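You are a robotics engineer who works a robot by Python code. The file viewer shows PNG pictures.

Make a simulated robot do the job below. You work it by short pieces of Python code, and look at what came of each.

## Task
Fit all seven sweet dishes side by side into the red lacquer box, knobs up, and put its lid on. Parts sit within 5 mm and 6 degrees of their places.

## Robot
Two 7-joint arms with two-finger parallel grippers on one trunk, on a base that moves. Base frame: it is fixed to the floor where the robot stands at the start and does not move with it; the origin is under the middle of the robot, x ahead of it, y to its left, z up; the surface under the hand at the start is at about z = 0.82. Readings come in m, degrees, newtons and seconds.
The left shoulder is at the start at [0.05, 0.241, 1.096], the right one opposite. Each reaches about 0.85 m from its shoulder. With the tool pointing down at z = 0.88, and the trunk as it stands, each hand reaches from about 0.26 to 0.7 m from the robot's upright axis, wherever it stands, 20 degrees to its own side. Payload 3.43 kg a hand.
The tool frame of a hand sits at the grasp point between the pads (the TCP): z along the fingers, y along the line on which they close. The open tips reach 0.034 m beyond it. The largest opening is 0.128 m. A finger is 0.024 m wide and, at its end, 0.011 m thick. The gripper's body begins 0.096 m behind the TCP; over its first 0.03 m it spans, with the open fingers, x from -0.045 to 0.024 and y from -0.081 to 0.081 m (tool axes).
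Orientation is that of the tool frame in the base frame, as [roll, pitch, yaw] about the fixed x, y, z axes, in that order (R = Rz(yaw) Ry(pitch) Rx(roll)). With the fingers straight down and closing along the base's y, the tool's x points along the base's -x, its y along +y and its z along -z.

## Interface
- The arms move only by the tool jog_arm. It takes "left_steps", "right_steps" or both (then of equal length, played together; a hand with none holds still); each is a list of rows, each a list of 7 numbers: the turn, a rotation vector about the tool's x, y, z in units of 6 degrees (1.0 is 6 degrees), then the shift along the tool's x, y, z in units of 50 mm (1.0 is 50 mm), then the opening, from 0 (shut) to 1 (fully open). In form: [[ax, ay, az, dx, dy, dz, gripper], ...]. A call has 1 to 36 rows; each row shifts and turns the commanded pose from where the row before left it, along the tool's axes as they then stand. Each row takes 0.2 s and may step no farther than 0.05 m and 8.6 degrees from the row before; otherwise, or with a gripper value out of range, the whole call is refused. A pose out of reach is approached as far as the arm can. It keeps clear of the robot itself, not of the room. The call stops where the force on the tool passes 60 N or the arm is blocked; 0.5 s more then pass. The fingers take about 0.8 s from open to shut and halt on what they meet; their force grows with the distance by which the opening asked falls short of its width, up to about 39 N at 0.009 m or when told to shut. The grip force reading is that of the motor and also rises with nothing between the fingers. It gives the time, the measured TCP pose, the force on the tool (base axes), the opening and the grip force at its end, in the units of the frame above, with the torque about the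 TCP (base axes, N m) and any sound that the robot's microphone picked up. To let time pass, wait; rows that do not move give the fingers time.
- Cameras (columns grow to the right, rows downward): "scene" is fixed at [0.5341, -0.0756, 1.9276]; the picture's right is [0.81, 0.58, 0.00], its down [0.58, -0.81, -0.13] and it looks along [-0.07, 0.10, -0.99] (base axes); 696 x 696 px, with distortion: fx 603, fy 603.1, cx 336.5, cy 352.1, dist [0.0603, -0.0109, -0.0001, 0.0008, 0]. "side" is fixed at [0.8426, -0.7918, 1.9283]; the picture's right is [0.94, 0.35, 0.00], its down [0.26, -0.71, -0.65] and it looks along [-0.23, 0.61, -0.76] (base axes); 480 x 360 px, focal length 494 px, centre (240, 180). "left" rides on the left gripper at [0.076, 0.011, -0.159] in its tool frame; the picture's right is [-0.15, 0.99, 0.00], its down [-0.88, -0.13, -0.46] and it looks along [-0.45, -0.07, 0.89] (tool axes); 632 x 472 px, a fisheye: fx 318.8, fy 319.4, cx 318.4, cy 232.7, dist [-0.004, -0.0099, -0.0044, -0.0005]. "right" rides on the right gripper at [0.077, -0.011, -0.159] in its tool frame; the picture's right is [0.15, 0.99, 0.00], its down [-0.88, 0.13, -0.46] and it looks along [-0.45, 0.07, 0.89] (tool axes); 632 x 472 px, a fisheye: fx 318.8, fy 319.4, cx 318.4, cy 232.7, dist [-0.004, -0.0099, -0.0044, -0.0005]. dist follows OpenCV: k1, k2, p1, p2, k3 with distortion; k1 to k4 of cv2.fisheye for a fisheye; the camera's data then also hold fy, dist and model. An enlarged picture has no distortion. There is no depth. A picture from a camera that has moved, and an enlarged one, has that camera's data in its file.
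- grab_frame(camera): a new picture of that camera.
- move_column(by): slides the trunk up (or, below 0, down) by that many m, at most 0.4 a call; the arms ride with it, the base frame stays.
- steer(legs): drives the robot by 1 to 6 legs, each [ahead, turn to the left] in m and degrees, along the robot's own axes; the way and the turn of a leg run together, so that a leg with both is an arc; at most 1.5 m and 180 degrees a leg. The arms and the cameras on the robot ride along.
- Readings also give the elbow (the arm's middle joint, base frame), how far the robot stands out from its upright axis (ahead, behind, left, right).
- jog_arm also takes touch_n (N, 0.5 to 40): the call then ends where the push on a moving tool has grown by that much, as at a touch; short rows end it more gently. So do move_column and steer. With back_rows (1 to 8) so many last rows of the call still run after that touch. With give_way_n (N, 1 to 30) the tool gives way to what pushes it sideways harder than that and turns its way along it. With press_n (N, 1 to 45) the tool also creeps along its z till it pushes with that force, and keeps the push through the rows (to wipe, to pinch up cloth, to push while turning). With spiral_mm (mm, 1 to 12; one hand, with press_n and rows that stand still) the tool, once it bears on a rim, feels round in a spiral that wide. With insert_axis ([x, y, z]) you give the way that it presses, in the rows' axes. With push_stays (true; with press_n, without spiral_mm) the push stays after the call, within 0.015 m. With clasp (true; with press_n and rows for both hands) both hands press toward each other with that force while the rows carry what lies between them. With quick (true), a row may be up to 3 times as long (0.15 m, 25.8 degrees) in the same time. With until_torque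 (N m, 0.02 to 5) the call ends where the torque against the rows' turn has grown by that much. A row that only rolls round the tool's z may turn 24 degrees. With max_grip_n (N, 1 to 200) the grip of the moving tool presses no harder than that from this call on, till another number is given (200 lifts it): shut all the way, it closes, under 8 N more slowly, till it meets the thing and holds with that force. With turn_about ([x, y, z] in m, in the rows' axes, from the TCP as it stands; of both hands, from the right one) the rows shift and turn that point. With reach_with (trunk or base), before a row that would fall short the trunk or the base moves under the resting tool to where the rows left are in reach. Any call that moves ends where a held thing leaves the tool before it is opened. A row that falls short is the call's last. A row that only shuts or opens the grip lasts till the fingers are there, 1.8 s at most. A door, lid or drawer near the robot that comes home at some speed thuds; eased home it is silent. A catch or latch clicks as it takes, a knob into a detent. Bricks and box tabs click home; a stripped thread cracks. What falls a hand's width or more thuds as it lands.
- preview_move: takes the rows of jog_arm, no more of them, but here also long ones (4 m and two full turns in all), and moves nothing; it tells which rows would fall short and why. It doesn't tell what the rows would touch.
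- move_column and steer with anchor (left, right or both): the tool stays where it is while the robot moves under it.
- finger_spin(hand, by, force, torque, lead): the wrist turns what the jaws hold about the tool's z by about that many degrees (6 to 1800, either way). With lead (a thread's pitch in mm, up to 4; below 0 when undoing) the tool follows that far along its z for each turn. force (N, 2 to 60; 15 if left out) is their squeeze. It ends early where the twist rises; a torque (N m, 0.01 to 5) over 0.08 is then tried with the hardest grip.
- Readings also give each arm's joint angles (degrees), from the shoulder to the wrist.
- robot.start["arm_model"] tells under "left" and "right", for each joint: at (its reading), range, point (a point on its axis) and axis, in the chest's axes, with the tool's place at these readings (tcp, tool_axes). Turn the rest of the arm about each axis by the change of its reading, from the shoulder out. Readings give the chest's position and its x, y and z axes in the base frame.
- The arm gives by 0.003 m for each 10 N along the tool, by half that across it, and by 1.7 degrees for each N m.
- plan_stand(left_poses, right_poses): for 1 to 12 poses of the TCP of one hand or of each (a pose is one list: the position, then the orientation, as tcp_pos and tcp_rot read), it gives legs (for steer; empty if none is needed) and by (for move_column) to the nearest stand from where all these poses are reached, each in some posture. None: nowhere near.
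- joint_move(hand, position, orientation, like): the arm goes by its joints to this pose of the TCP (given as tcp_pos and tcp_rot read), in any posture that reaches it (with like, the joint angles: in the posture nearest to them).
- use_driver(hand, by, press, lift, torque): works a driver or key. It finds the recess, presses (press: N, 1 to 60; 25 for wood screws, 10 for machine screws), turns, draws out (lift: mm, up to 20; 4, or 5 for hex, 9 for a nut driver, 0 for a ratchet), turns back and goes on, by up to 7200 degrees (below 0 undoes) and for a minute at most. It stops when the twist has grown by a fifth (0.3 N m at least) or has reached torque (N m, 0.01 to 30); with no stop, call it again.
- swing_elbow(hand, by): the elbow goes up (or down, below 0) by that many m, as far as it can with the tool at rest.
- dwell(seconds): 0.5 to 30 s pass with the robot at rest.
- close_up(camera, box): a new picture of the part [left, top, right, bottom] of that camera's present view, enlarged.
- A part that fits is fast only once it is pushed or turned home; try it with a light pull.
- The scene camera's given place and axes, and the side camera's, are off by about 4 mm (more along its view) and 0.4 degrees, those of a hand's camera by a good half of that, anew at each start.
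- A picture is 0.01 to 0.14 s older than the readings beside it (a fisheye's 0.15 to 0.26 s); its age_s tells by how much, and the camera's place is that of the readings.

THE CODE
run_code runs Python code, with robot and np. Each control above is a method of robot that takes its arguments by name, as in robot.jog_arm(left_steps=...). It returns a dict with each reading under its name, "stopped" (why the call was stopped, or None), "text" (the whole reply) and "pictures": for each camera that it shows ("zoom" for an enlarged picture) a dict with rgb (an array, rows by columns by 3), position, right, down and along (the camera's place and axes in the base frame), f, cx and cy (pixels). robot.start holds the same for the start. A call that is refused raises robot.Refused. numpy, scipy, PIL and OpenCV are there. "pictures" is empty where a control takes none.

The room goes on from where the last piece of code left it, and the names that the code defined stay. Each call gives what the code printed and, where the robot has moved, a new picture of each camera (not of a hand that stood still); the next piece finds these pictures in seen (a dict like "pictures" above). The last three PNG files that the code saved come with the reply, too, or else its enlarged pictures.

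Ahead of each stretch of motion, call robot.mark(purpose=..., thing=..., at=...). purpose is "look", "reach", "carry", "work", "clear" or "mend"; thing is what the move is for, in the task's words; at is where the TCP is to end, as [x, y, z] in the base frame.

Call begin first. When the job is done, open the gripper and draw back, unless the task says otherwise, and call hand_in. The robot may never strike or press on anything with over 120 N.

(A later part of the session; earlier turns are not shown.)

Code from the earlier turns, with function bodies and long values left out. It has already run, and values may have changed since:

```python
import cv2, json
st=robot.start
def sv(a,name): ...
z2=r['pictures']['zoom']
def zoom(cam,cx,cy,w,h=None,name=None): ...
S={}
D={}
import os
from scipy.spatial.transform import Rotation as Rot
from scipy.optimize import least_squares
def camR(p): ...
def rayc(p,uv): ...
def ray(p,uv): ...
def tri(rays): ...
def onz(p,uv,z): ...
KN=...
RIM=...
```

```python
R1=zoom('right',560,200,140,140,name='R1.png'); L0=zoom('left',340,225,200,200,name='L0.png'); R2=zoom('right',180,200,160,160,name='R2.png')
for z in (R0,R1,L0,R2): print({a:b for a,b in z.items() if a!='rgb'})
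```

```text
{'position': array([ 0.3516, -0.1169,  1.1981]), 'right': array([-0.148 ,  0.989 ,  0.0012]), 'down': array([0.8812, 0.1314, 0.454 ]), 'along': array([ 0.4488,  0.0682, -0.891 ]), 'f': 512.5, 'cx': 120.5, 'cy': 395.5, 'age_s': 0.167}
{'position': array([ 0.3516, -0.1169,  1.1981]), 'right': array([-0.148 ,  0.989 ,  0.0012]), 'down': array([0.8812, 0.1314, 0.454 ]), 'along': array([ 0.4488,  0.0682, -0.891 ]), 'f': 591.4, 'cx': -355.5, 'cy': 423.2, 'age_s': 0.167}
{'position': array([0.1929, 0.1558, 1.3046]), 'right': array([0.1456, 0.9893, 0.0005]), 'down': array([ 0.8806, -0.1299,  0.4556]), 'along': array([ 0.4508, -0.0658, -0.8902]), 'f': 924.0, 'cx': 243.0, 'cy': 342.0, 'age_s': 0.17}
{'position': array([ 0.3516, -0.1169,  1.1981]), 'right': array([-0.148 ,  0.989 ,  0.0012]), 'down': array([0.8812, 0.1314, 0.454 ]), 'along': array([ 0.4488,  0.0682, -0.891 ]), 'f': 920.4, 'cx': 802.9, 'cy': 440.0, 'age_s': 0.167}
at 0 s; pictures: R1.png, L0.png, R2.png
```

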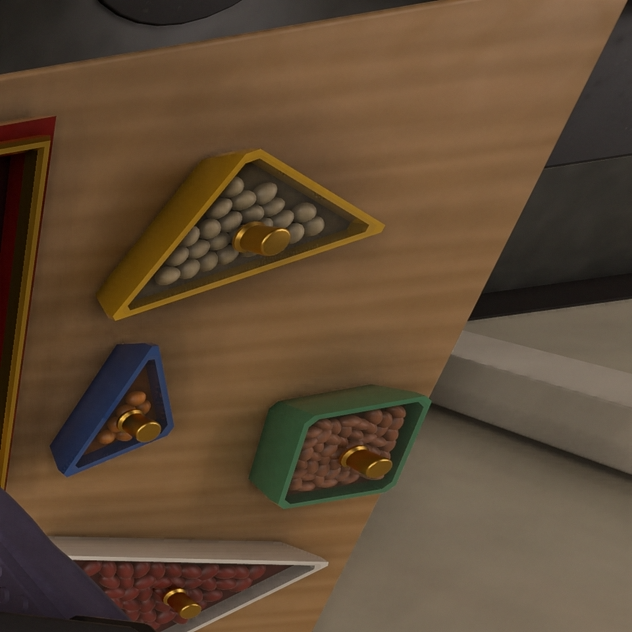

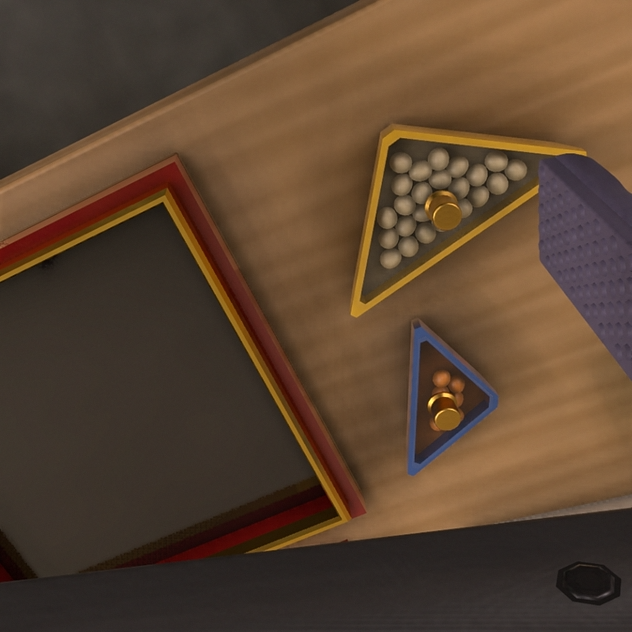

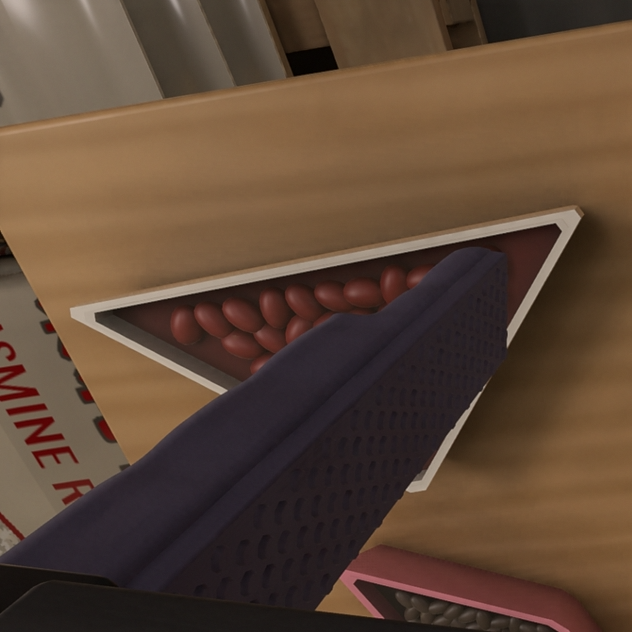

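```python
OBS=[]  # (camname,pic,pointname,uv,sigma_px)
ZC={}
def add(cam,pic,pt,uv,cls=None,s=1.0):
    OBS.append((cam,{a:b for a,b in pic.items() if a!='rgb'},pt,np.array(uv,float),s))
    if cls: ZC[pt]=cls
for k in KN:
    c='lknob' if k=='L' else 'knob'
    add('scene',S[k],'k'+k,KN[k][0],c); add('side',D[k],'k'+k,np.array(KN[k][1])/2,c,0.7)
for k in RIM:
    for i,(a,b) in enumerate(zip(*RIM[k])):
        c='rim'
        if k=='L': c='lid' if i>=4 else 'lidc'
        if k=='X': c='red' if i<3 else 'gold'
        add('scene',S[k],f'{k}_{i}',a,c,1.3); add('side',D[k],f'{k}_{i}',np.array(b)/2,c,0.8)
add('side',D['X'],'X_r3',np.array((103,603))/2,'red'); add('side',D['X'],'X_g3',np.array((127,568))/2,'gold')
for pt,uv in {'X_0':(477,130),'X_r3':(80,201),'X_2':(138,501),'X_3':(472,151),'X_g3':(96,216),'X_5':(146,501),'kB1':(557,403),'kW1':(594,558)}.items(): add('right',R0,pt,uv)
for pt,uv in {'kY':(275.5,242),'kB1':(148,432),'kG':(378,468),'kW1':(190,611),'X_0':(55,117)}.items(): add('right',R1,pt,uv)
for pt,uv in {'W2_5':(70,308),'W2_4':(72,318),'W2_0':(576,209),'W2_1':(582,217),'W2_2':(426,490)}.items(): add('right',R2,pt,uv,s=1.5)
for pt,uv in {'kY':(447,216),'kB1':(446.5,419),'X_0':(175,162),'X_1':(365,516),'Y_2':(357,317),'Y_3':(351,314),'B1_3':(414,475),'B1_4':(408,472)}.items(): add('left',L0,pt,uv,s=1.3)
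CAMS=['scene','side','left','right']
CAL={c:np.zeros(6) for c in CAMS}
def corr(cam,p,cal=None):
    e=(cal or CAL)[cam]; R=camR(p)
    return np.array(p['position'])+R@e[:3], R@Rot.from_rotvec(e[3:]).as_matrix()
def cray(cam,p,uv):
    o,R=corr(cam,p); return o,R@rayc(p,uv)
def conz(cam,p,uv,z):
    o,d=cray(cam,p,uv); return o+d*(z-o[2])/d[2]
def cproj(cam,p,X):
    o,R=corr(cam,p); x=(np.atleast_2d(X)-o)@R
    if 'dist' in p:
        K=np.array([[p['f'],0,p['cx']],[0,p['fy'],p['cy']],[0,0,1]])
        if p['model']=='fisheye': return cv2.fisheye.projectPoints(x[None].astype(float),np.zeros(3),np.zeros(3),K,np.array(p['dist']))[0][0]
        return cv2.projectPoints(x.astype(float),np.zeros(3),np.zeros(3),K,np.array(p['dist']))[0][:,0]
    return np.c_[p['cx']+p['f']*x[:,0]/x[:,2],p['cy']+p['f']*x[:,1]/x[:,2]]
PRI=[] # (point, xy, sigma)
ZPRI=[]
def BA(verbose=True):
    global PT,ZZ
    pts=sorted(ZC); cl=sorted(set(ZC.values()))
    x0=[0]*24+[0.87]*len(cl)
    for p in pts:
        o=[q for q in OBS if q[2]==p][0]; x0+=list(onz(o[1],o[3],0.87)[:2])
    ci=np.array([CAMS.index(o[0]) for o in OBS]); pi=np.array([pts.index(o[2]) for o in OBS]); zi=np.array([cl.index(ZC[p]) for p in pts])
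    Rs=np.array([camR(o[1]) for o in OBS]); Os=np.array([o[1]['position'] for o in OBS]); ds=np.array([rayc(o[1],o[3]) for o in OBS]); ds=ds[:,:2]/ds[:,2:]
    w=np.array([o[1]['f']/o[4] for o in OBS])
    sig=np.concatenate([np.r_[.003,.003,.005,[np.radians(.3)]*3]*m for m in (1,1,.55,.55)])
    def res(x):
        E=x[:24].reshape(4,6); z=x[24:24+len(cl)]; P=np.c_[x[24+len(cl):].reshape(-1,2),z[zi]]
        xc=np.einsum('nij,ni->nj',Rs,P[pi]-Os)-E[ci,:3]
        dR=Rot.from_rotvec(E[:,3:]).as_matrix()
        xc=np.einsum('nij,ni->nj',dR[ci],xc)
        r=(xc[:,:2]/xc[:,2:]-ds)*w[:,None]
        ex=[(P[pts.index(p),:2]-xy)/s for p,xy,s in PRI]+[[(z[cl.index(c)]-v)/s] for c,v,s in ZPRI]
        return np.concatenate([r.ravel(),x[:24]/sig]+ex)
    s=least_squares(res,np.array(x0,float),loss='soft_l1',f_scale=2.0,x_scale=0.001)
    x=s.x; C=np.linalg.inv(s.jac.T@s.jac); sd=np.sqrt(np.diag(C))
    for i,c in enumerate(CAMS): CAL[c]=x[6*i:6*i+6]
    ZZ=dict(zip(cl,x[24:24+len(cl)])); P=x[24+len(cl):].reshape(-1,2); PT={p:np.r_[P[i],ZZ[ZC[p]]] for i,p in enumerate(pts)}
    r=res(x)[:2*len(OBS)].reshape(-1,2)
    if verbose:
        for c in CAMS: print(c,CAL[c][:3]*1000,np.degrees(CAL[c][3:]))
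        print({c:(round(ZZ[c],4),round(sd[24+i],4)) for i,c in enumerate(cl)}); print('rms',r.std())
        for o,q in zip(OBS,r):
            if np.abs(q).max()>2.2: print('out',o[0],o[2],q)
        for i,p in enumerate(pts):
            if p[0] in 'kX': print(p,PT[p],sd[24+len(cl)+2*i:24+len(cl)+2*i+2])
BA()
for k in RIM:
    if k in 'XL': continue
    P=np.array([PT[f'{k}_{i}'][:2] for i in range(len(RIM[k][0]))]); d=np.roll(P,-1,0)-P
    print(k,np.linalg.norm(d,axis=1),np.degrees(np.arctan2(d[:,1],d[:,0])).round(1))
for nm,l in {'red':['X_0','X_1','X_2','X_r3'],'gold':['X_3','X_4','X_5','X_g3'],'lid':['L_0','L_1','L_2','L_3'],'dots':['L_4','L_5','L_6','L_7']}.items():
    P=np.array([PT[i][:2] for i in l]); d=np.roll(P,-1,0)-P
    print(nm,P.mean(0),np.linalg.norm(d,axis=1),np.degrees(np.arctan2(d[:,1],d[:,0])).round(1))
```

```text
scene [-2.7188 -0.3698  0.8999] [ 0.7342  0.0316 -0.0755]
side [1.402  0.815  0.5391] [0.0581 0.414  0.0467]
left [-0.0676 -0.2007 -1.9421] [ 0.0622 -0.0346  0.0735]
right [0.2162 0.5973 1.5426] [-0.1214  0.2033  0.0131]
{'gold': (np.float64(0.853), np.float64(0.0025)), 'knob': (np.float64(0.8651), np.float64(0.0024)), 'lid': (np.float64(0.8618), np.float64(0.0025)), 'lidc': (np.float64(0.8593), np.float64(0.0025)), 'lknob': (np.float64(0.8853), np.float64(0.0026)), 'red': (np.float64(0.8423), np.float64(0.0025)), 'rim': (np.float64(0.8476), np.float64(0.0025))}
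rms 0.4858389212981955
X_0 [0.3183 0.1019 0.8423] [0.0015 0.0015]
X_1 [0.5561 0.1788 0.8423] [0.0017 0.0017]
X_2 [ 0.633  -0.0575  0.8423] [0.0017 0.0014]
X_3 [0.3292 0.0972 0.853 ] [0.0015 0.0015]
X_4 [0.5504 0.1695 0.853 ] [0.0017 0.0017]
X_5 [ 0.6229 -0.0529  0.853 ] [0.0017 0.0014]
X_g3 [ 0.4013 -0.1243  0.853 ] [0.0015 0.0014]
X_r3 [ 0.3954 -0.1349  0.8423] [0.0014 0.0014]
kB1 [0.4796 0.2293 0.8651] [0.0016 0.0017]
kB2 [ 0.8307 -0.232   0.8651] [0.0022 0.0016]
kG [0.4822 0.3943 0.8651] [0.0018 0.0022]
kL [0.7514 0.0895 0.8853] [0.002  0.0016]
kP [ 0.6647 -0.2173  0.8651] [0.0017 0.0014]
kW1 [0.6176 0.3428 0.8651] [0.0019 0.002 ]
kW2 [ 0.5141 -0.2735  0.8651] [0.0015 0.0015]
kY [0.3597 0.2352 0.8651] [0.0015 0.0017]
Y [0.0039 0.1429 0.0038 0.0985 0.007  0.0979] [   8.3  -60.1 -128.4  164.8  119.5   74.7]
B1 [0.0658 0.0066 0.0656 0.0038 0.0969 0.004 ] [  38.8   -6.1  -51.  -115.5  174.   105.5]
G [0.0667 0.0075 0.0663 0.0077 0.0667 0.0071 0.0663 0.0072] [  21.1  -24.4  -69.1 -114.6 -159.3  155.5  110.8   66.8]
W1 [0.0039 0.1438 0.007  0.1443 0.0037 0.2074] [  33.6  -38.3  -83.3 -128.2  159.6   96.7]
W2 [0.0038 0.1442 0.0067 0.1442 0.0039 0.2077] [  41.1  -25.7  -70.5 -115.6  173.8  109.4]
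P [0.0035 0.099  0.0081 0.0672 0.0037 0.0989 0.0086 0.0667] [ -32.7  -98.9 -122.5 -144.   147.9   81.    58.1   35.8]
B2 [0.0659 0.0036 0.0976 0.0037 0.0664 0.0068] [  20.3  -48.4 -114.7 -179.7  109.9   64.7]
red [0.4757 0.0221] [0.2499 0.2485 0.2499 0.249 ] [  17.9  -72.  -162.   108. ]
gold [0.476  0.0224] [0.2327 0.2339 0.2329 0.2329] [  18.1  -71.9 -162.2  108. ]
lid [0.7516 0.0897] [0.2499 0.2501 0.2498 0.2496] [  19.3  -70.8 -160.9  109.2]
dots [0.7514 0.0894] [0.1749 0.175  0.1752 0.1749] [  19.2  -70.7 -160.8  109.2]
at 0 s; pictures: none, as the robot has not moved
```

```python
C1=zoom('scene',400,350,100,name='C1.png'); C2=zoom('scene',370,430,100,name='C2.png')
C3=zoom('side',240,175,64); C4=zoom('side',240,220,64)
sv(np.vstack([cv2.resize(c['rgb'],None,fx=2,fy=2,interpolation=cv2.INTER_CUBIC) for c in (C3,C4)]),'C3.png')
```

```text
at 0 s; pictures: C1.png, C2.png, C3.png
```

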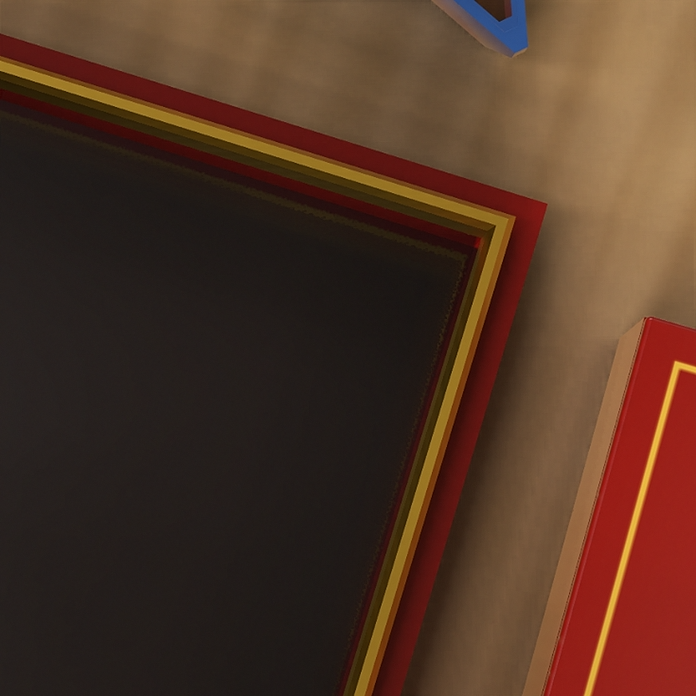

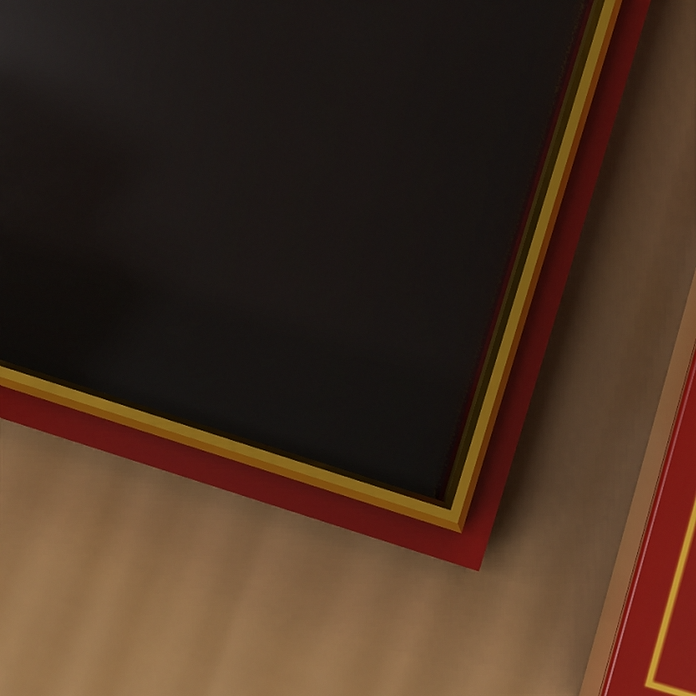

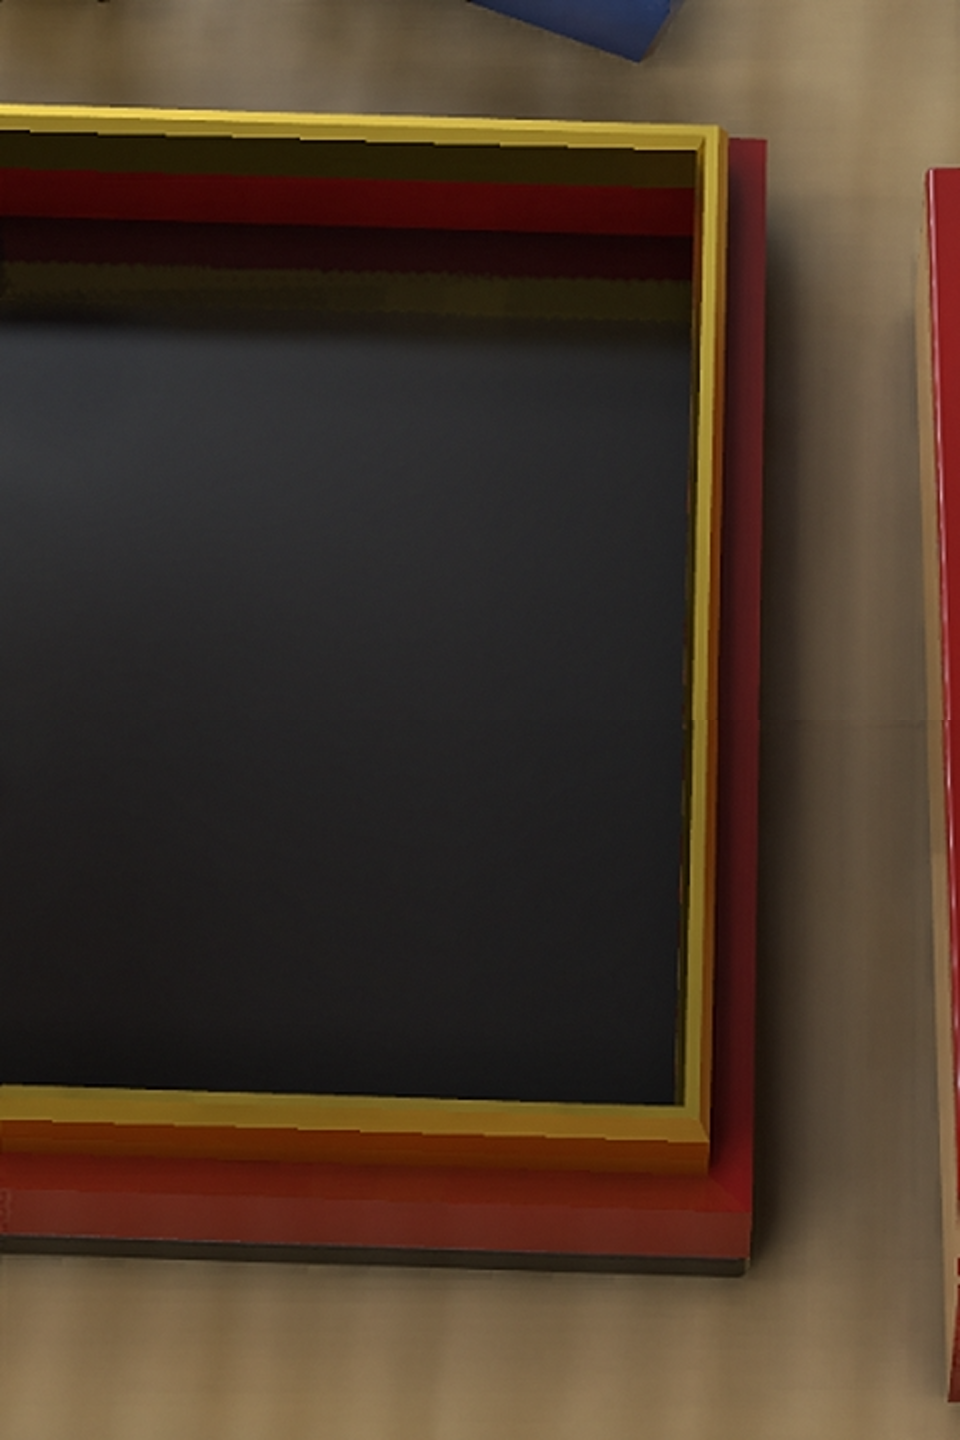

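```python
BC=np.array([0.4758,0.0222]); BA_=np.radians(18.0)
def R2d(a): return np.array([[np.cos(a),-np.sin(a)],[np.sin(a),np.cos(a)]])
def tobox(x): return np.r_[R2d(-BA_)@(np.array(x[:2])-BC),x[2:]]
for nm,a,b in [('redout',(547,205),(767,140)),('goldout',(516,216),(727,131)),('flat out',(508,219),(718,126)),('flat in',(495,225),(705,137)),('chamf bot',(487,231),(697,151)),('red/gold',(483,238),(695,189)),('floor',(477,249),(693,237))]:
    x,e=tri([cray('scene',C1,a),cray('side',C3,np.array(b)/2)]); print(nm,tobox(x),round(e[0]*1000,2))
def vert(cam,p,uv,xy):
    o,d=cray(cam,p,uv); t=(np.array(xy[:2])-o[:2])@d[:2]/(d[:2]@d[:2]); return o+t*d
for uv in [(752,492),(750,538),(748,555)]: print(vert('side',C4,np.array(uv)/2,PT['X_2']))
print('lid bottom',vert('side',D['L'],np.array((106,675))/2,PT['L_3']))
for z in (0.818,0.82):
    a=conz('side',D['G'],np.array((371,481))/2,z);b=conz('side',D['G'],np.array((592,479))/2,z); print(a,b,np.linalg.norm(a-b),PT['G_5'],PT['G_4'])
print(tri([cray('scene',S['G'],(214,448)),cray('side',D['G'],np.array((371,481))/2)]))
print(tri([cray('scene',S['G'],(400,495)),cray('side',D['G'],np.array((592,479))/2)]))
# knob sizes
for k,a,b in [('P',(332,362),(384,362)),('G',(339,316),(387,316)),('L',(332,341),(390,341))]:
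    z=PT['k'+k][2]; print(k,np.linalg.norm(conz('scene',S[k],a,z)-conz('scene',S[k],b,z)))
print('knob base',vert('side',D['G'],np.array((479,312))/2,PT['kG']))
```

```text
redout [0.1245 0.1247 0.8416] 0.07
goldout [0.1165 0.1172 0.8519] 0.11
flat out [0.1146 0.1151 0.8556] 0.01
flat in [0.112  0.1127 0.8548] 0.09
chamf bot [0.1106 0.111  0.8525] 0.01
red/gold [0.1107 0.1112 0.8412] 0.26
floor [0.1109 0.1107 0.8277] 0.49
[ 0.6329 -0.0575  0.8408]
[ 0.633  -0.0575  0.8265]
[ 0.6328 -0.0575  0.8211]
lid bottom [ 0.6746 -0.0692  0.8188]
[0.4662 0.3526 0.818 ] [0.5227 0.3745 0.818 ] 0.060633659484408485 [0.4643 0.3464 0.8476] [0.5267 0.37   0.8476]
[0.4669 0.3506 0.82  ] [0.5233 0.3724 0.82  ] 0.06052434663833506 [0.4643 0.3464 0.8476] [0.5267 0.37   0.8476]
(array([0.4665, 0.3512, 0.8193]), [np.float64(0.00017962009504259003), np.float64(0.00017962009504269845)])
(array([0.5229, 0.3726, 0.8197]), [np.float64(0.00032017363649924896), np.float64(0.0003201736364991965)])
P 0.014671855007897418
G 0.014615068778177262
L 0.02695677260933434
knob base [0.4822 0.3943 0.8497]
at 0 s; pictures: none, as the robot has not moved
```

```python
for uv in [(338,143),(621,229),(183,585),(262,360)]:
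    x=conz('scene',st['pictures']['scene'],uv,0.82); print('table',x,tobox(x), x[:2]@[np.cos(BA_),np.sin(BA_)])
r=robot.plan_stand(right_poses=[[0.8307,-0.232,0.886,180,0,180],[0.7514,0.0895,0.90,180,0,180],[0.476,0.022,0.92,180,0,180],[0.8307,-0.232,0.95,180,0,180]]); print(r['text'])
r=robot.plan_stand(right_poses=[[0.8307,-0.232,0.886,180,0,180],[0.7514,0.0895,0.90,180,0,180],[0.405,0.0,0.89,180,0,180],[0.514,-0.274,0.886,180,0,180]],left_poses=[[0.36,0.235,0.886,180,0,180],[0.618,0.343,0.886,180,0,180],[0.57,-0.025,0.89,180,0,180],[0.45,-0.08,0.89,180,0,180]]); print(r['text'])
a=zoom('side',110,220,220,260); sv(cv2.resize(a['rgb'],None,fx=2,fy=2,interpolation=cv2.INTER_CUBIC),'a.png'); ZA=a
ZB=zoom('scene',220,270,280,name='b.png')
ZC_=zoom('left',250,100,300,200,name='c.png')
```

```text
table [0.2062 0.3835 0.82  ] [-0.1448  0.4269  0.82  ] 0.3145790848018245
table [0.74   0.5511 0.82  ] [0.4147 0.4213 0.82  ] 0.8740303224414425
table [ 0.4628 -0.4379  0.82  ] [-0.1545 -0.4335  0.82  ] 0.3048368346469179
table [ 0.3383 -0.0422  0.82  ] [-0.1506 -0.0188  0.82  ] 0.30874850689229705
legs: [[0.0, -45.0], [0.2121, 0.0], [0.0, 105.0]]
by: 0.0
legs: None
by: None
at 0 s; pictures: scene, side, a.png, b.png, c.png
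```

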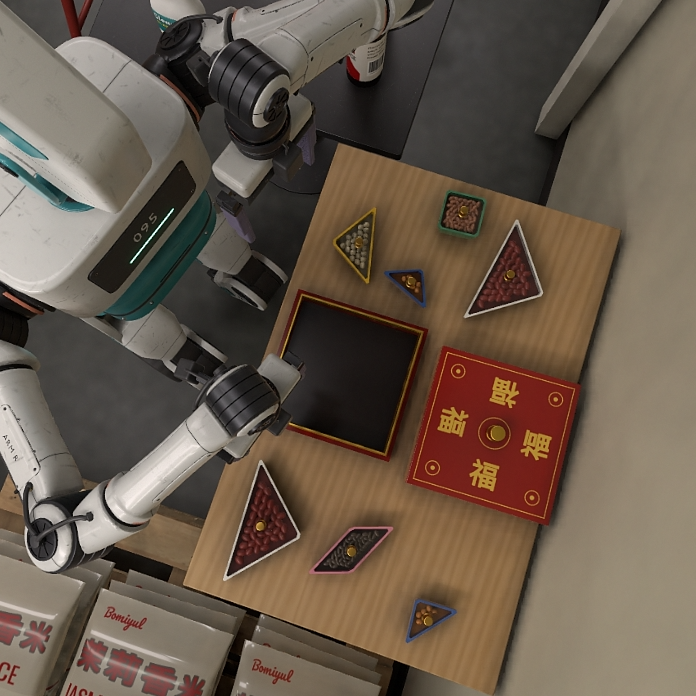

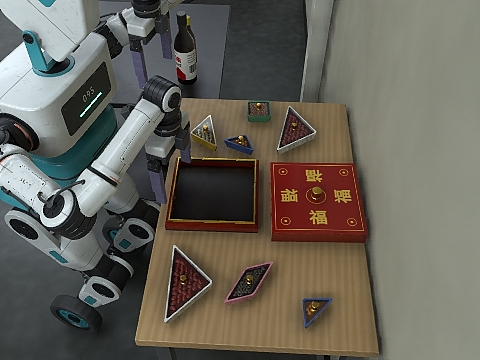

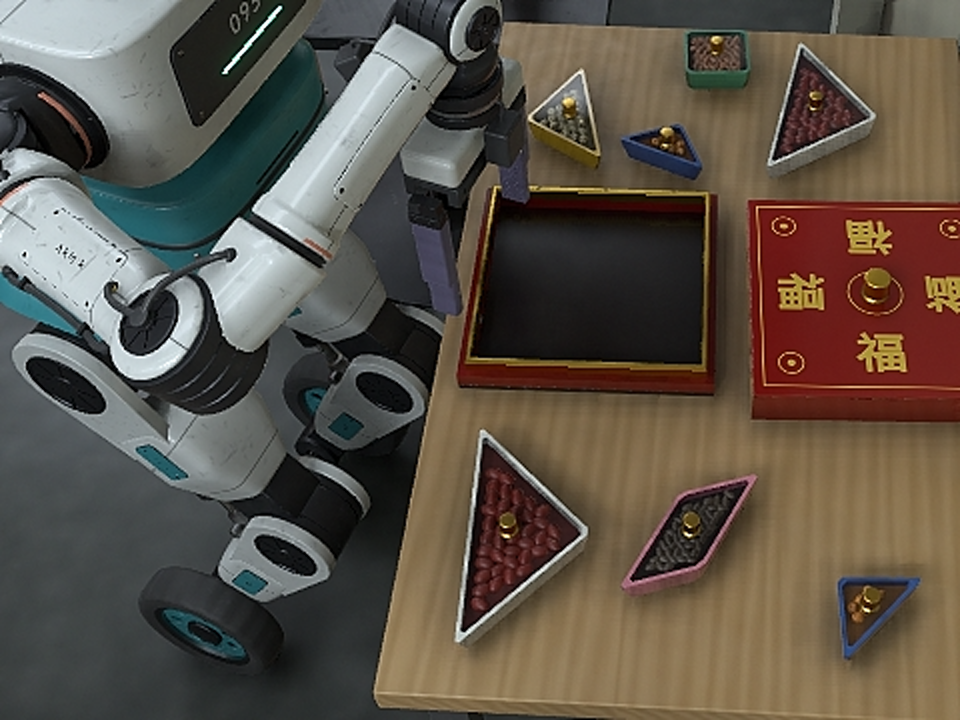

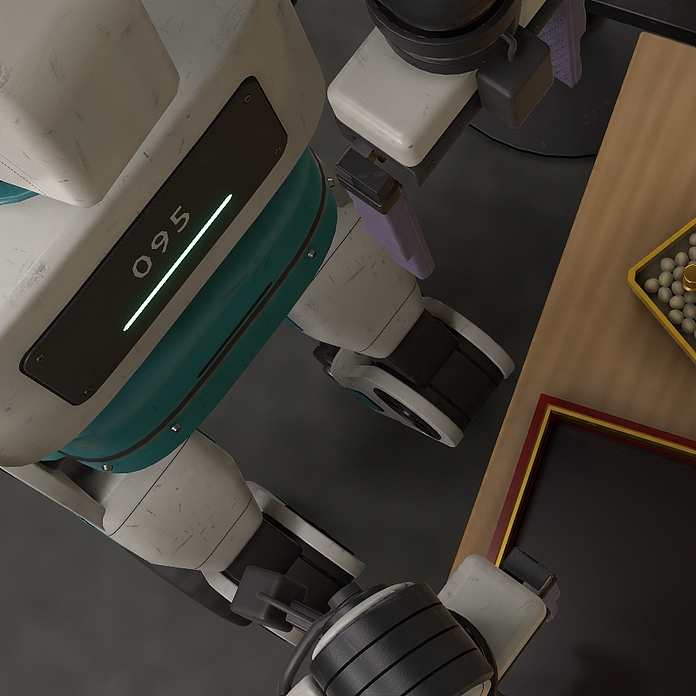

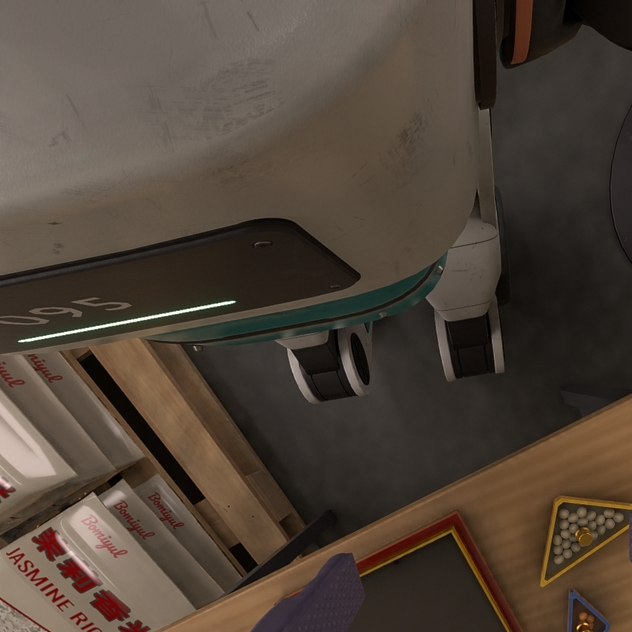

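```python
for a,b,c in [((230,196),(280,8),(235,302)),((125,329),(225,73),(19,341))]:
    print(tri([cray('scene',ZB,a),cray('side',ZA,np.array(b)/2),cray('left',ZC_,c)]))
print('knee',tri([cray('scene',ZB,(485,405)),cray('left',ZC_,(474,375))]))
print('teal screw',tri([cray('scene',ZB,(330,183)),cray('left',ZC_,(441,267))]))
for z in (0.8,0.85,0.9): print(z,conz('scene',ZB,(311,262),z),conz('scene',ZB,(180,440),z))
print('feet',conz('left',ZC_,(328,512),0.02),conz('left',ZC_,(562,395),0.02),'pallet',conz('left',ZC_,(150,342),0.14),conz('left',ZC_,(303,527),0.14),'disc',conz('left',ZC_,(611,185),0.01))
AM=st['arm_model']
def fk(h,q,full=False):
    m=AM[h]; T=np.eye(4); pts=[]
    for i in range(7):
        a=np.array(m['axis'][i]); a=a/np.linalg.norm(a); p=np.array(m['point'][i])
        pts.append(T[:3,:3]@p+T[:3,3])
        R=cv2.Rodrigues(a*np.radians(q[i]-m['at'][i]))[0]
        Ti=np.eye(4);Ti[:3,:3]=R;Ti[:3,3]=p-R@p;T=T@Ti
    P=T[:3,:3]@np.array(m['tcp'])+T[:3,3]; R=T[:3,:3]@np.array(m['tool_axes']).T
    return (P,R,pts) if full else (P,R)
for q4 in (2,10,20,30,40,60,144):
    q=list(AM['right']['at']);q[3]=q4;P,R,pts=fk('right',q,True);print(q4,np.linalg.norm(pts[5]-pts[1]))
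```

```text
(array([0.1475, 0.052 , 1.0802]), [np.float64(0.0004957298883960773), np.float64(0.0002667871918034261), np.float64(0.0004575511911060684)])
(array([ 0.148 , -0.0472,  1.0815]), [np.float64(0.0007195964452427913), np.float64(0.0008219837825286168), np.float64(0.0005518682784769551)])
knee (array([0.1883, 0.1306, 0.3927]), [np.float64(0.0018514308754898354), np.float64(0.0018514308754897751)])
teal screw (array([0.1131, 0.1307, 0.8906]), [np.float64(0.00010761499171855988), np.float64(0.0001076149917185007)])
0.8 [0.1034 0.0894 0.8   ] [ 0.1077 -0.0807  0.8   ]
0.85 [0.1224 0.082  0.85  ] [ 0.1265 -0.0805  0.85  ]
0.9 [0.1414 0.0746 0.9   ] [ 0.1453 -0.0803  0.9   ]
feet [ 0.4818 -0.3739  0.02  ] [0.2667 0.3427 0.02  ] pallet [ 0.0095 -0.6051  0.14  ] [ 0.4853 -0.4059  0.14  ] disc [-0.1441  0.4836  0.01  ]
2 0.6106716738914832
10 0.6112294792067697
20 0.6077413143984257
30 0.599629131368807
40 0.5869547208451467
60 0.5483394364533539
144 0.22673017626552083
at 0 s; pictures: none, as the robot has not moved
```

```python
from scipy.ndimage import map_coordinates, gaussian_filter1d
A_=0.22
def tri_poly(hyp): return np.array([[hyp/3,0],[-hyp/6,hyp/2],[-hyp/6,-hyp/2]])
q_=A_/4/np.sqrt(2)
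POLY={'W1':tri_poly(A_),'W2':tri_poly(A_),'Y':tri_poly(A_/np.sqrt(2)),'B1':tri_poly(A_/2),'B2':tri_poly(A_/2),
 'G':np.array([[q_,q_],[-q_,q_],[-q_,-q_],[q_,-q_]]),'P':np.array([[3,-1],[1,1],[-3,1],[-1,-1]])*A_/8}
def sq(h): return np.array([[h,h],[-h,h],[-h,-h],[h,-h]])
def inset(P,g):
    d=np.roll(P,-1,0)-P; d/=np.linalg.norm(d,axis=1)[:,None]; n=np.c_[d[:,1],-d[:,0]]
    c=(n*P).sum(1)-g
    return np.array([np.linalg.solve(np.array([n[i-1],n[i]]),[c[i-1],c[i]]) for i in range(len(P))])
GAP=0.0006; WALL=0.004
def samples(P,margin,step=0.002):
    out=[];nn=[]
    for a,b in zip(P,np.roll(P,-1,0)):
        L=np.linalg.norm(b-a);d=(b-a)/L
        for s in np.arange(margin,L-margin,step): out.append(a+d*s); nn.append([d[1],-d[0]])
    return np.array(out),np.array(nn)
def samp(cam,pic,X):
    uv=cproj(cam,pic,X.reshape(-1,3))-0.5
    im=pic['rgb'].astype(float)
    v=np.stack([map_coordinates(im[...,c],[uv[:,1],uv[:,0]],order=1,cval=np.nan) for c in range(3)],-1)
    return v.reshape(X.shape[:-1]+(3,))
def feat(k,v):
    r,g,b=v[...,0],v[...,1],v[...,2]
    if k[0]=='W': return b
    if k[0]=='B': return b-r*0.8
    if k=='G': return 1.5*(g-r*0.9)
    if k=='Y': return (r+g)/2-b
    if k=='P': return r+b-1.5*g
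    if k=='gold': return g-b*0.8
    if k=='red': return 200*(r-1.5*g)/(r+g+b+10)
def edgepts(cam,pic,k,pose,z,E,rng):
    # E: list of (pts,normals pointing out of the coloured band,dz,featname,tag)
    R=R2d(pose[2]); o,_=corr(cam,pic); out=[]
    s=np.arange(-rng,rng+1e-9,0.0001)
    for P,N,dz,fn,tag,occl in E:
        Pw=P@R.T+pose[:2]; Nw=N@R.T
        vis=(((Pw-o[:2])*Nw).sum(1)/(o[2]-z)>occl)
        X=Pw[:,None,:]+Nw[:,None,:]*s[None,:,None]; X=np.concatenate([X,np.full(X.shape[:2]+(1,),z+dz)],-1)
        f=feat(fn,samp(cam,pic,X)); ok=vis&~np.isnan(f).any(1)
        f=np.nan_to_num(f); g=-gaussian_filter1d(f,3,axis=1,order=1,mode='nearest')
        j=g.argmax(1); m=g.max(1); ok&=(m>1.2)&(j>1)&(j<len(s)-2)
        for i in np.where(ok)[0]: out.append((*P[i],*N[i],*X[i,j[i]],tag))
    return np.array(out).reshape(-1,8)
def dishE(k):
    Po,No=samples(inset(POLY[k],GAP),0.008); Pi,Ni=samples(inset(POLY[k],GAP+WALL),0.007)
    return [(Po,No,0,k,0,-0.03),(Pi,-Ni,0,k,1,0.0)]
def fit(views,k,pose,z,E=None,rngs=(0.004,0.002,0.0012),show=None,quiet=False):
    pose=np.array(pose,float); E=E or dishE(k)
    for rng in rngs:
        Ms=[edgepts(c,p,k,pose,z,E,rng) for c,p in views]; M=np.vstack(Ms)
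        def res(x): return ((((M[:,4:6]-x[:2])@R2d(x[2]))-M[:,:2])*M[:,2:4]).sum(1)*1000
        s=least_squares(res,pose,loss='soft_l1',f_scale=0.3,x_scale=[.001,.001,.02]); s=least_squares(res,s.x,loss='cauchy',f_scale=0.4,x_scale=[.001,.001,.02]); pose=s.x
    r=res(pose)
    if not quiet:
        key=np.c_[np.degrees(np.arctan2(M[:,3],M[:,2])).round(),M[:,7]]
        print(k,pose[:2],round(np.degrees(pose[2]),2),'|',' '.join(f"{int(a)}/{int(t)}:{np.median(r[(key==[a,t]).all(1)]):.2f}({(key==[a,t]).all(1).sum()})" for a,t in np.unique(key,axis=0)))
    if show:
        c,p=views[0]; im=p['rgb'].copy()
        for u,rr in zip(cproj(c,p,Ms[0][:,4:7]),r): cv2.circle(im,(int(u[0]),int(u[1])),1,(0,255,0) if abs(rr)<0.5 else (255,0,255),-1)
        sv(im,show)
    fit.M=Ms; fit.r=r
    return pose
ANG={'Y':209.8,'B1':84,'W1':6.7,'W2':19.4,'B2':155.2,'G':21,'P':81}
POSE={}
for k in ANG:
    POSE[k]=fit([('scene',S[k])],k,[*PT['k'+k][:2],np.radians(ANG[k])],ZZ['rim']); print('   knob off',(PT['k'+k][:2]-POSE[k][:2])*1000)
    fit([('side',D[k])],k,POSE[k],ZZ['rim'])
```

```text
Y [0.3598 0.2348] 209.94 | -180/0:0.20(69) -135/1:-0.21(41) -45/0:0.19(46)
   knob off [-0.0447  0.4095]
Y [0.3603 0.2343] 209.9 | -180/0:-0.00(32) -135/1:0.00(41)
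B1 [0.4796 0.229 ] 83.79 | -45/0:0.20(30) 0/1:-0.21(37) 45/0:0.20(30)
   knob off [0.0397 0.2605]
B1 [0.4795 0.229 ] 83.9 | -45/0:0.20(30) 0/1:-0.22(37) 45/0:0.19(30)
W1 [0.6173 0.3431] 6.75 | 0/1:-0.12(92) 45/0:0.18(69) 135/1:-0.99(60)
   knob off [ 0.3544 -0.2749]
W1 [0.6178 0.3427] 6.74 | -180/0:0.20(101) 45/0:0.20(69) 135/1:-0.30(63)
W2 [ 0.514  -0.2734] 19.35 | -180/0:0.20(101) -135/1:-0.39(63) -45/0:0.30(69)
   knob off [ 0.1103 -0.0719]
W2 [ 0.5141 -0.2737] 19.32 | -180/0:0.20(101) 45/0:0.20(69) 135/1:-0.30(63)
B2 [ 0.8304 -0.232 ] 155.23 | -180/0:0.18(46) -135/1:-0.31(25) 135/1:-0.31(25)
   knob off [ 0.3008 -0.061 ]
B2 [ 0.8305 -0.2322] 155.42 | -135/1:-0.40(25) -45/0:0.21(30) 0/1:-0.30(37)
G [0.4821 0.3941] 20.95 | 0/0:0.27(31) 0/1:-0.32(28) 90/0:0.21(31) 90/1:-0.30(28)
   knob off [0.1095 0.1878]
G [0.4822 0.3939] 21.14 | 0/0:0.21(31) 0/1:-0.30(28) 90/0:0.41(31) 90/1:-0.34(28)
P [ 0.6644 -0.2173] 80.85 | -135/0:0.20(31) -135/1:-0.49(26) -90/0:0.20(47) -90/1:-0.30(42)
   knob off [0.3739 0.0071]
P [ 0.6647 -0.2172] 80.87 | 45/0:0.20(31) 45/1:-0.39(26) 90/0:0.21(47) 90/1:-0.30(42)
at 0 s; pictures: none, as the robot has not moved
```

```python
GAP=0.00042; WALL=0.0039
def boxE():
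    Pr,Nr=samples(sq(0.1249),0.006,0.003); Pg,Ng=samples(sq(0.1168),0.006,0.003); Pi,Ni=samples(sq(0.1108),0.006,0.003)
    return [(Pr,Nr,0,'red',0,0.0),(Pg,Ng,0.0105,'gold',2,0.0)]
ZRED=ZZ['rim']-0.006
BOX=fit([('scene',z2)],'X',[*BC,BA_],ZRED,boxE(),rngs=(0.002,0.0012),show='a.png')
fit([('right',R0)],'X',BOX,ZRED,boxE(),rngs=(0.002,0.0012),show='b.png')
fit([('side',D['X'])],'X',BOX,ZRED,boxE(),rngs=(0.002,0.0012))
h=0.1108
TGT={'W2':(-2*h/3,0,0),'W1':(0,2*h/3,270),'Y':(2*h/3,-2*h/3,315),'B1':(-h/2,-5*h/6,90),'G':(0,-h/2,45),'B2':(h/3,0,180),'P':(3*h/4,h/4,90)}
def target(k,box=None):
    b=BOX if box is None else box; t=TGT[k]
    return np.r_[b[:2]+R2d(b[2])@np.array(t[:2]),b[2]+np.radians(t[2])]
im=st['pictures']['scene']['rgb'].copy(); im=z2['rgb'].copy()
for k in TGT:
    t=target(k); P=inset(POLY[k],GAP)@R2d(t[2]).T+t[:2]
    cv2.polylines(im,[cproj('scene',z2,np.c_[P,np.full(len(P),0.8555)]).round().astype(np.int32)],True,(0,255,255),1)
    print(k,t[:2],round((np.degrees(t[2]-POSE[k][2])+180)%360-180,1))
sv(im,'c.png')
CUR=dict(st); GR={'left':1.0,'right':1.0}
def Rdown(psi): return Rot.from_euler('xyz',[180,0,180+psi],degrees=True)
def tcp(hd): return np.array(CUR[hd+'_tcp_pos'],float),Rot.from_euler('xyz',CUR[hd+'_tcp_rot'],degrees=True)
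def psi_of(R): 
    y=R.as_matrix()[:,1]; return np.degrees(np.arctan2(-y[0],y[1]))
def curve(W,rad):
    W=[np.array(w,float) for w in W]; out=[W[0]]
    for a,b,c in zip(W,W[1:],W[2:]):
        la,lc=np.linalg.norm(b-out[-1]),np.linalg.norm(c-b)
        r1=min(rad,la*0.6); r2=min(rad,lc*0.5)
        p0=b+(out[-1]-b)/la*r1; p2=b+(c-b)/lc*r2
        for t in np.linspace(0,1,15): out.append((1-t)**2*p0+2*t*(1-t)*b+t*t*p2)
    out.append(W[-1]); return np.array(out)
def ease(t,a=0.25):
    t=np.clip(t,0,1); v=1/(1-a)
    return np.where(t<a,v*t*t/(2*a),np.where(t>1-a,1-v*(1-t)**2/(2*a),v*(t-a/2)))
def plan(hd,W,dpsi=0.0,grip=None,step=0.035,rad=0.05,turn=(0,1),n=None,Rend=None,start=None,gfrom=0.0):
    p0,R0_=start or tcp(hd); C=curve([p0]+list(W),rad); s=np.r_[0,np.cumsum(np.linalg.norm(np.diff(C,axis=0),axis=1))]
    nmin=int(np.ceil(max(s[-1]/step/0.75,abs(dpsi)/8.0/0.75/(turn[1]-turn[0]),2))); n=max(n or 0,nmin)
    psi0=psi_of(R0_); Re=Rend if Rend is not None else Rdown(psi0+dpsi)
    fix=((Rot.from_euler('z',dpsi,degrees=True)*R0_).inv()*Re).as_rotvec()
    rows=[];p,R=p0,R0_; g=GR[hd] if grip is None else grip
    for i in range(1,n+1):
        t=i/n; d=float(ease(t))*s[-1]; pn=np.array([np.interp(d,s,C[:,j]) for j in range(3)])
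        f=float(ease((t-turn[0])/(turn[1]-turn[0])))
        Rn=Rot.from_euler('z',dpsi*f,degrees=True)*R0_*Rot.from_rotvec(fix*f)
        rows.append([*(np.degrees((R.inv()*Rn).as_rotvec())/6),*(R.inv().apply(pn-p)/0.05),g if t>gfrom else GR[hd]]); p,R=pn,Rn
    return [[float(x) for x in r] for r in rows]
def still(hd,n,g=None): return [[0,0,0,0,0,0,GR[hd] if g is None else g] for _ in range(n)]
def jog(left=None,right=None,**kw):
    global CUR
    if left and right:
        n=max(len(left),len(right)); left=left+still('left',n-len(left),left[-1][6]); right=right+still('right',n-len(right),right[-1][6])
    if left: kw['left_steps']=left
    if right: kw['right_steps']=right
    r=robot.jog_arm(**kw); CUR.update(r)
    for hd,rows in (('left',left),('right',right)):
        if rows:
            GR[hd]=rows[-1][6]
            print(hd,len(rows),'t',r['time'],r[hd+'_tcp_pos'],r[hd+'_tcp_rot'],'F',r[hd+'_ft_force'],r[hd+'_ft_torque'],'w',r[hd+'_gripper_width'],r[hd+'_finger_force'],'q',r[hd+'_joint angles'],'STOP',r['stopped'])
    ex={k:v for k,v in r.items() if k not in st}
    if ex: print(ex)
    return r
rows=plan('right',[[0.514,-0.2735,1.0],[0.514,-0.2735,0.925]],dpsi=-40,grip=0.33)
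print(len(rows),robot.preview_move(right_steps=rows)['text'])
```

```text
X [0.476  0.0222] 18.01 | -180/0:0.60(43) -180/2:-0.60(40) -90/0:0.00(64) -90/2:0.40(58) 0/0:0.29(80) 0/2:-0.20(74) 90/0:0.00(80) 90/2:0.21(74)
X [0.477  0.0225] 18.0 | -90/0:0.21(80) -90/2:0.48(74) 0/0:-0.78(1) 0/2:-0.02(45) 90/0:0.49(78) 90/2:0.86(72)
X [0.4753 0.0238] 18.01 | -180/0:0.30(80) -180/2:-0.31(74) 0/0:0.50(80) 0/2:-0.10(74) 90/2:0.00(64)
W2 [ 0.4057 -0.0006] -1.3
W1 [0.4531 0.0925] -78.7
Y [ 0.569  -0.0252] 123.1
B1 [ 0.4518 -0.0827] 24.2
G [ 0.4931 -0.0305] 42.1
B2 [0.5111 0.0336] 42.8
P [0.5464 0.0742] 27.2
10 every row is in reach
at 0 s; pictures: scene, side, a.png, b.png, c.png
```

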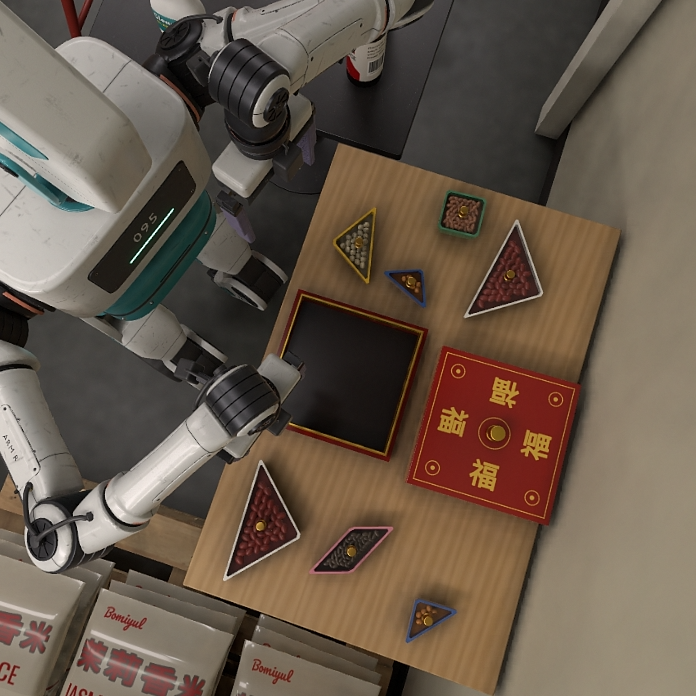

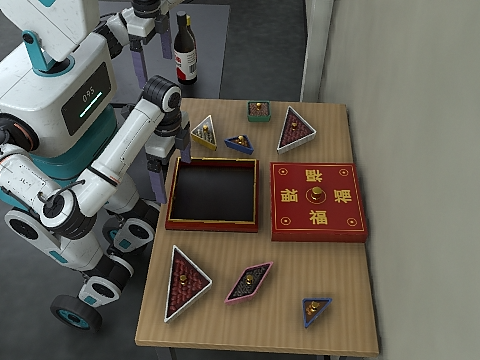

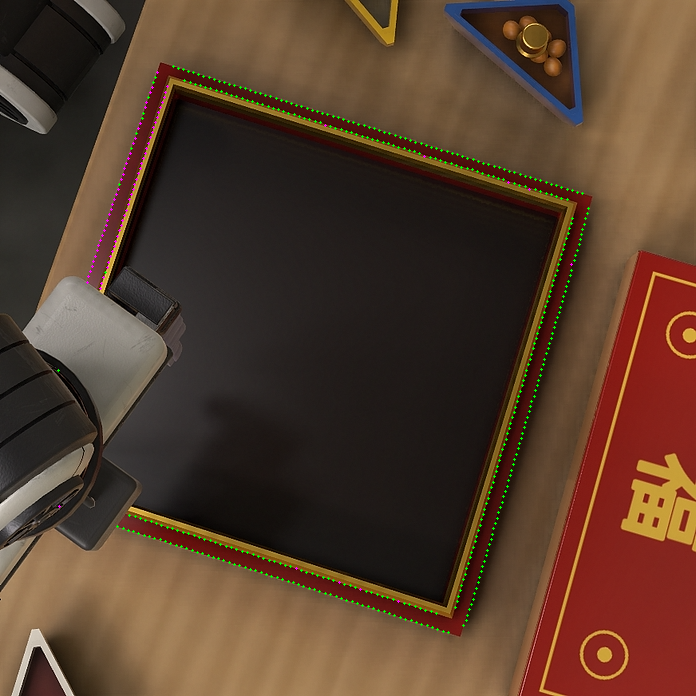

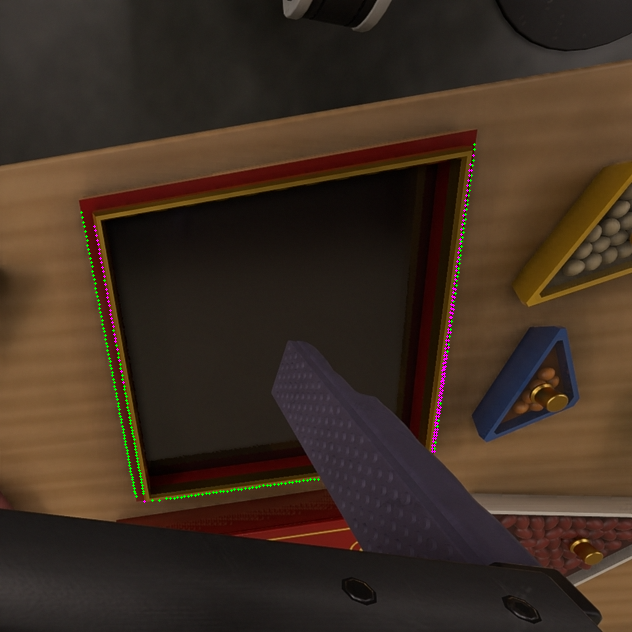

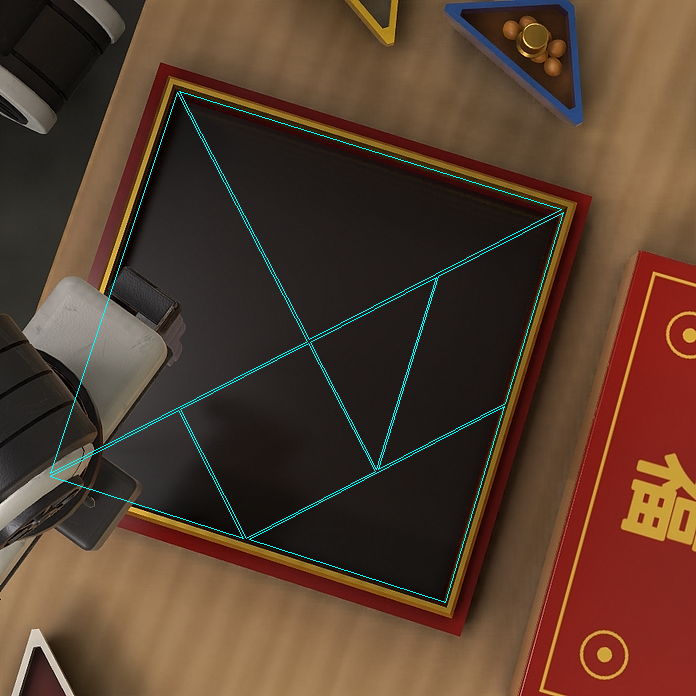

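```python
robot.mark(purpose='reach',thing='large white triangular sweet dish (right)',at=[0.514,-0.2735,0.886])
rows=plan('right',[[0.514,-0.2735,0.975],[0.514,-0.2735,0.92]],dpsi=-30,grip=0.33)
r=jog(right=rows)
def hz(hd,box=(170,60,470,360),name=None):
    z=robot.close_up(camera=hd,box=list(box))['pictures']['zoom']
    if name: sv(z['rgb'],name)
    return z
H1=hz('right',(140,20,500,380),'a.png'); H1b=hz('right',(260,140,380,260),'b.png')
p=fit([('right',H1)],'W2',POSE['W2'],ZZ['rim'],show='c.png')
```

```text
right 10 t 2.5 [0.5131, -0.2718, 0.9196] [180.0, -0.1, 149.7] F [0.1, 0.8, 0.1] [0.0, 0.05, 0.01] w 0.0423 0.0 q [96.7, 46.7, -89.1, 87.4, -85.6, 96.1, -108.8] STOP None
{"right joints allow a turn about the tool's z of": [280.0, -60.0]}
W2 [ 0.5136 -0.2733] 19.21 | -45/0:0.66(46) 0/1:-0.12(93) 45/0:0.12(58)
at 3 s; pictures: scene, right, side, a.png, b.png, c.png
```

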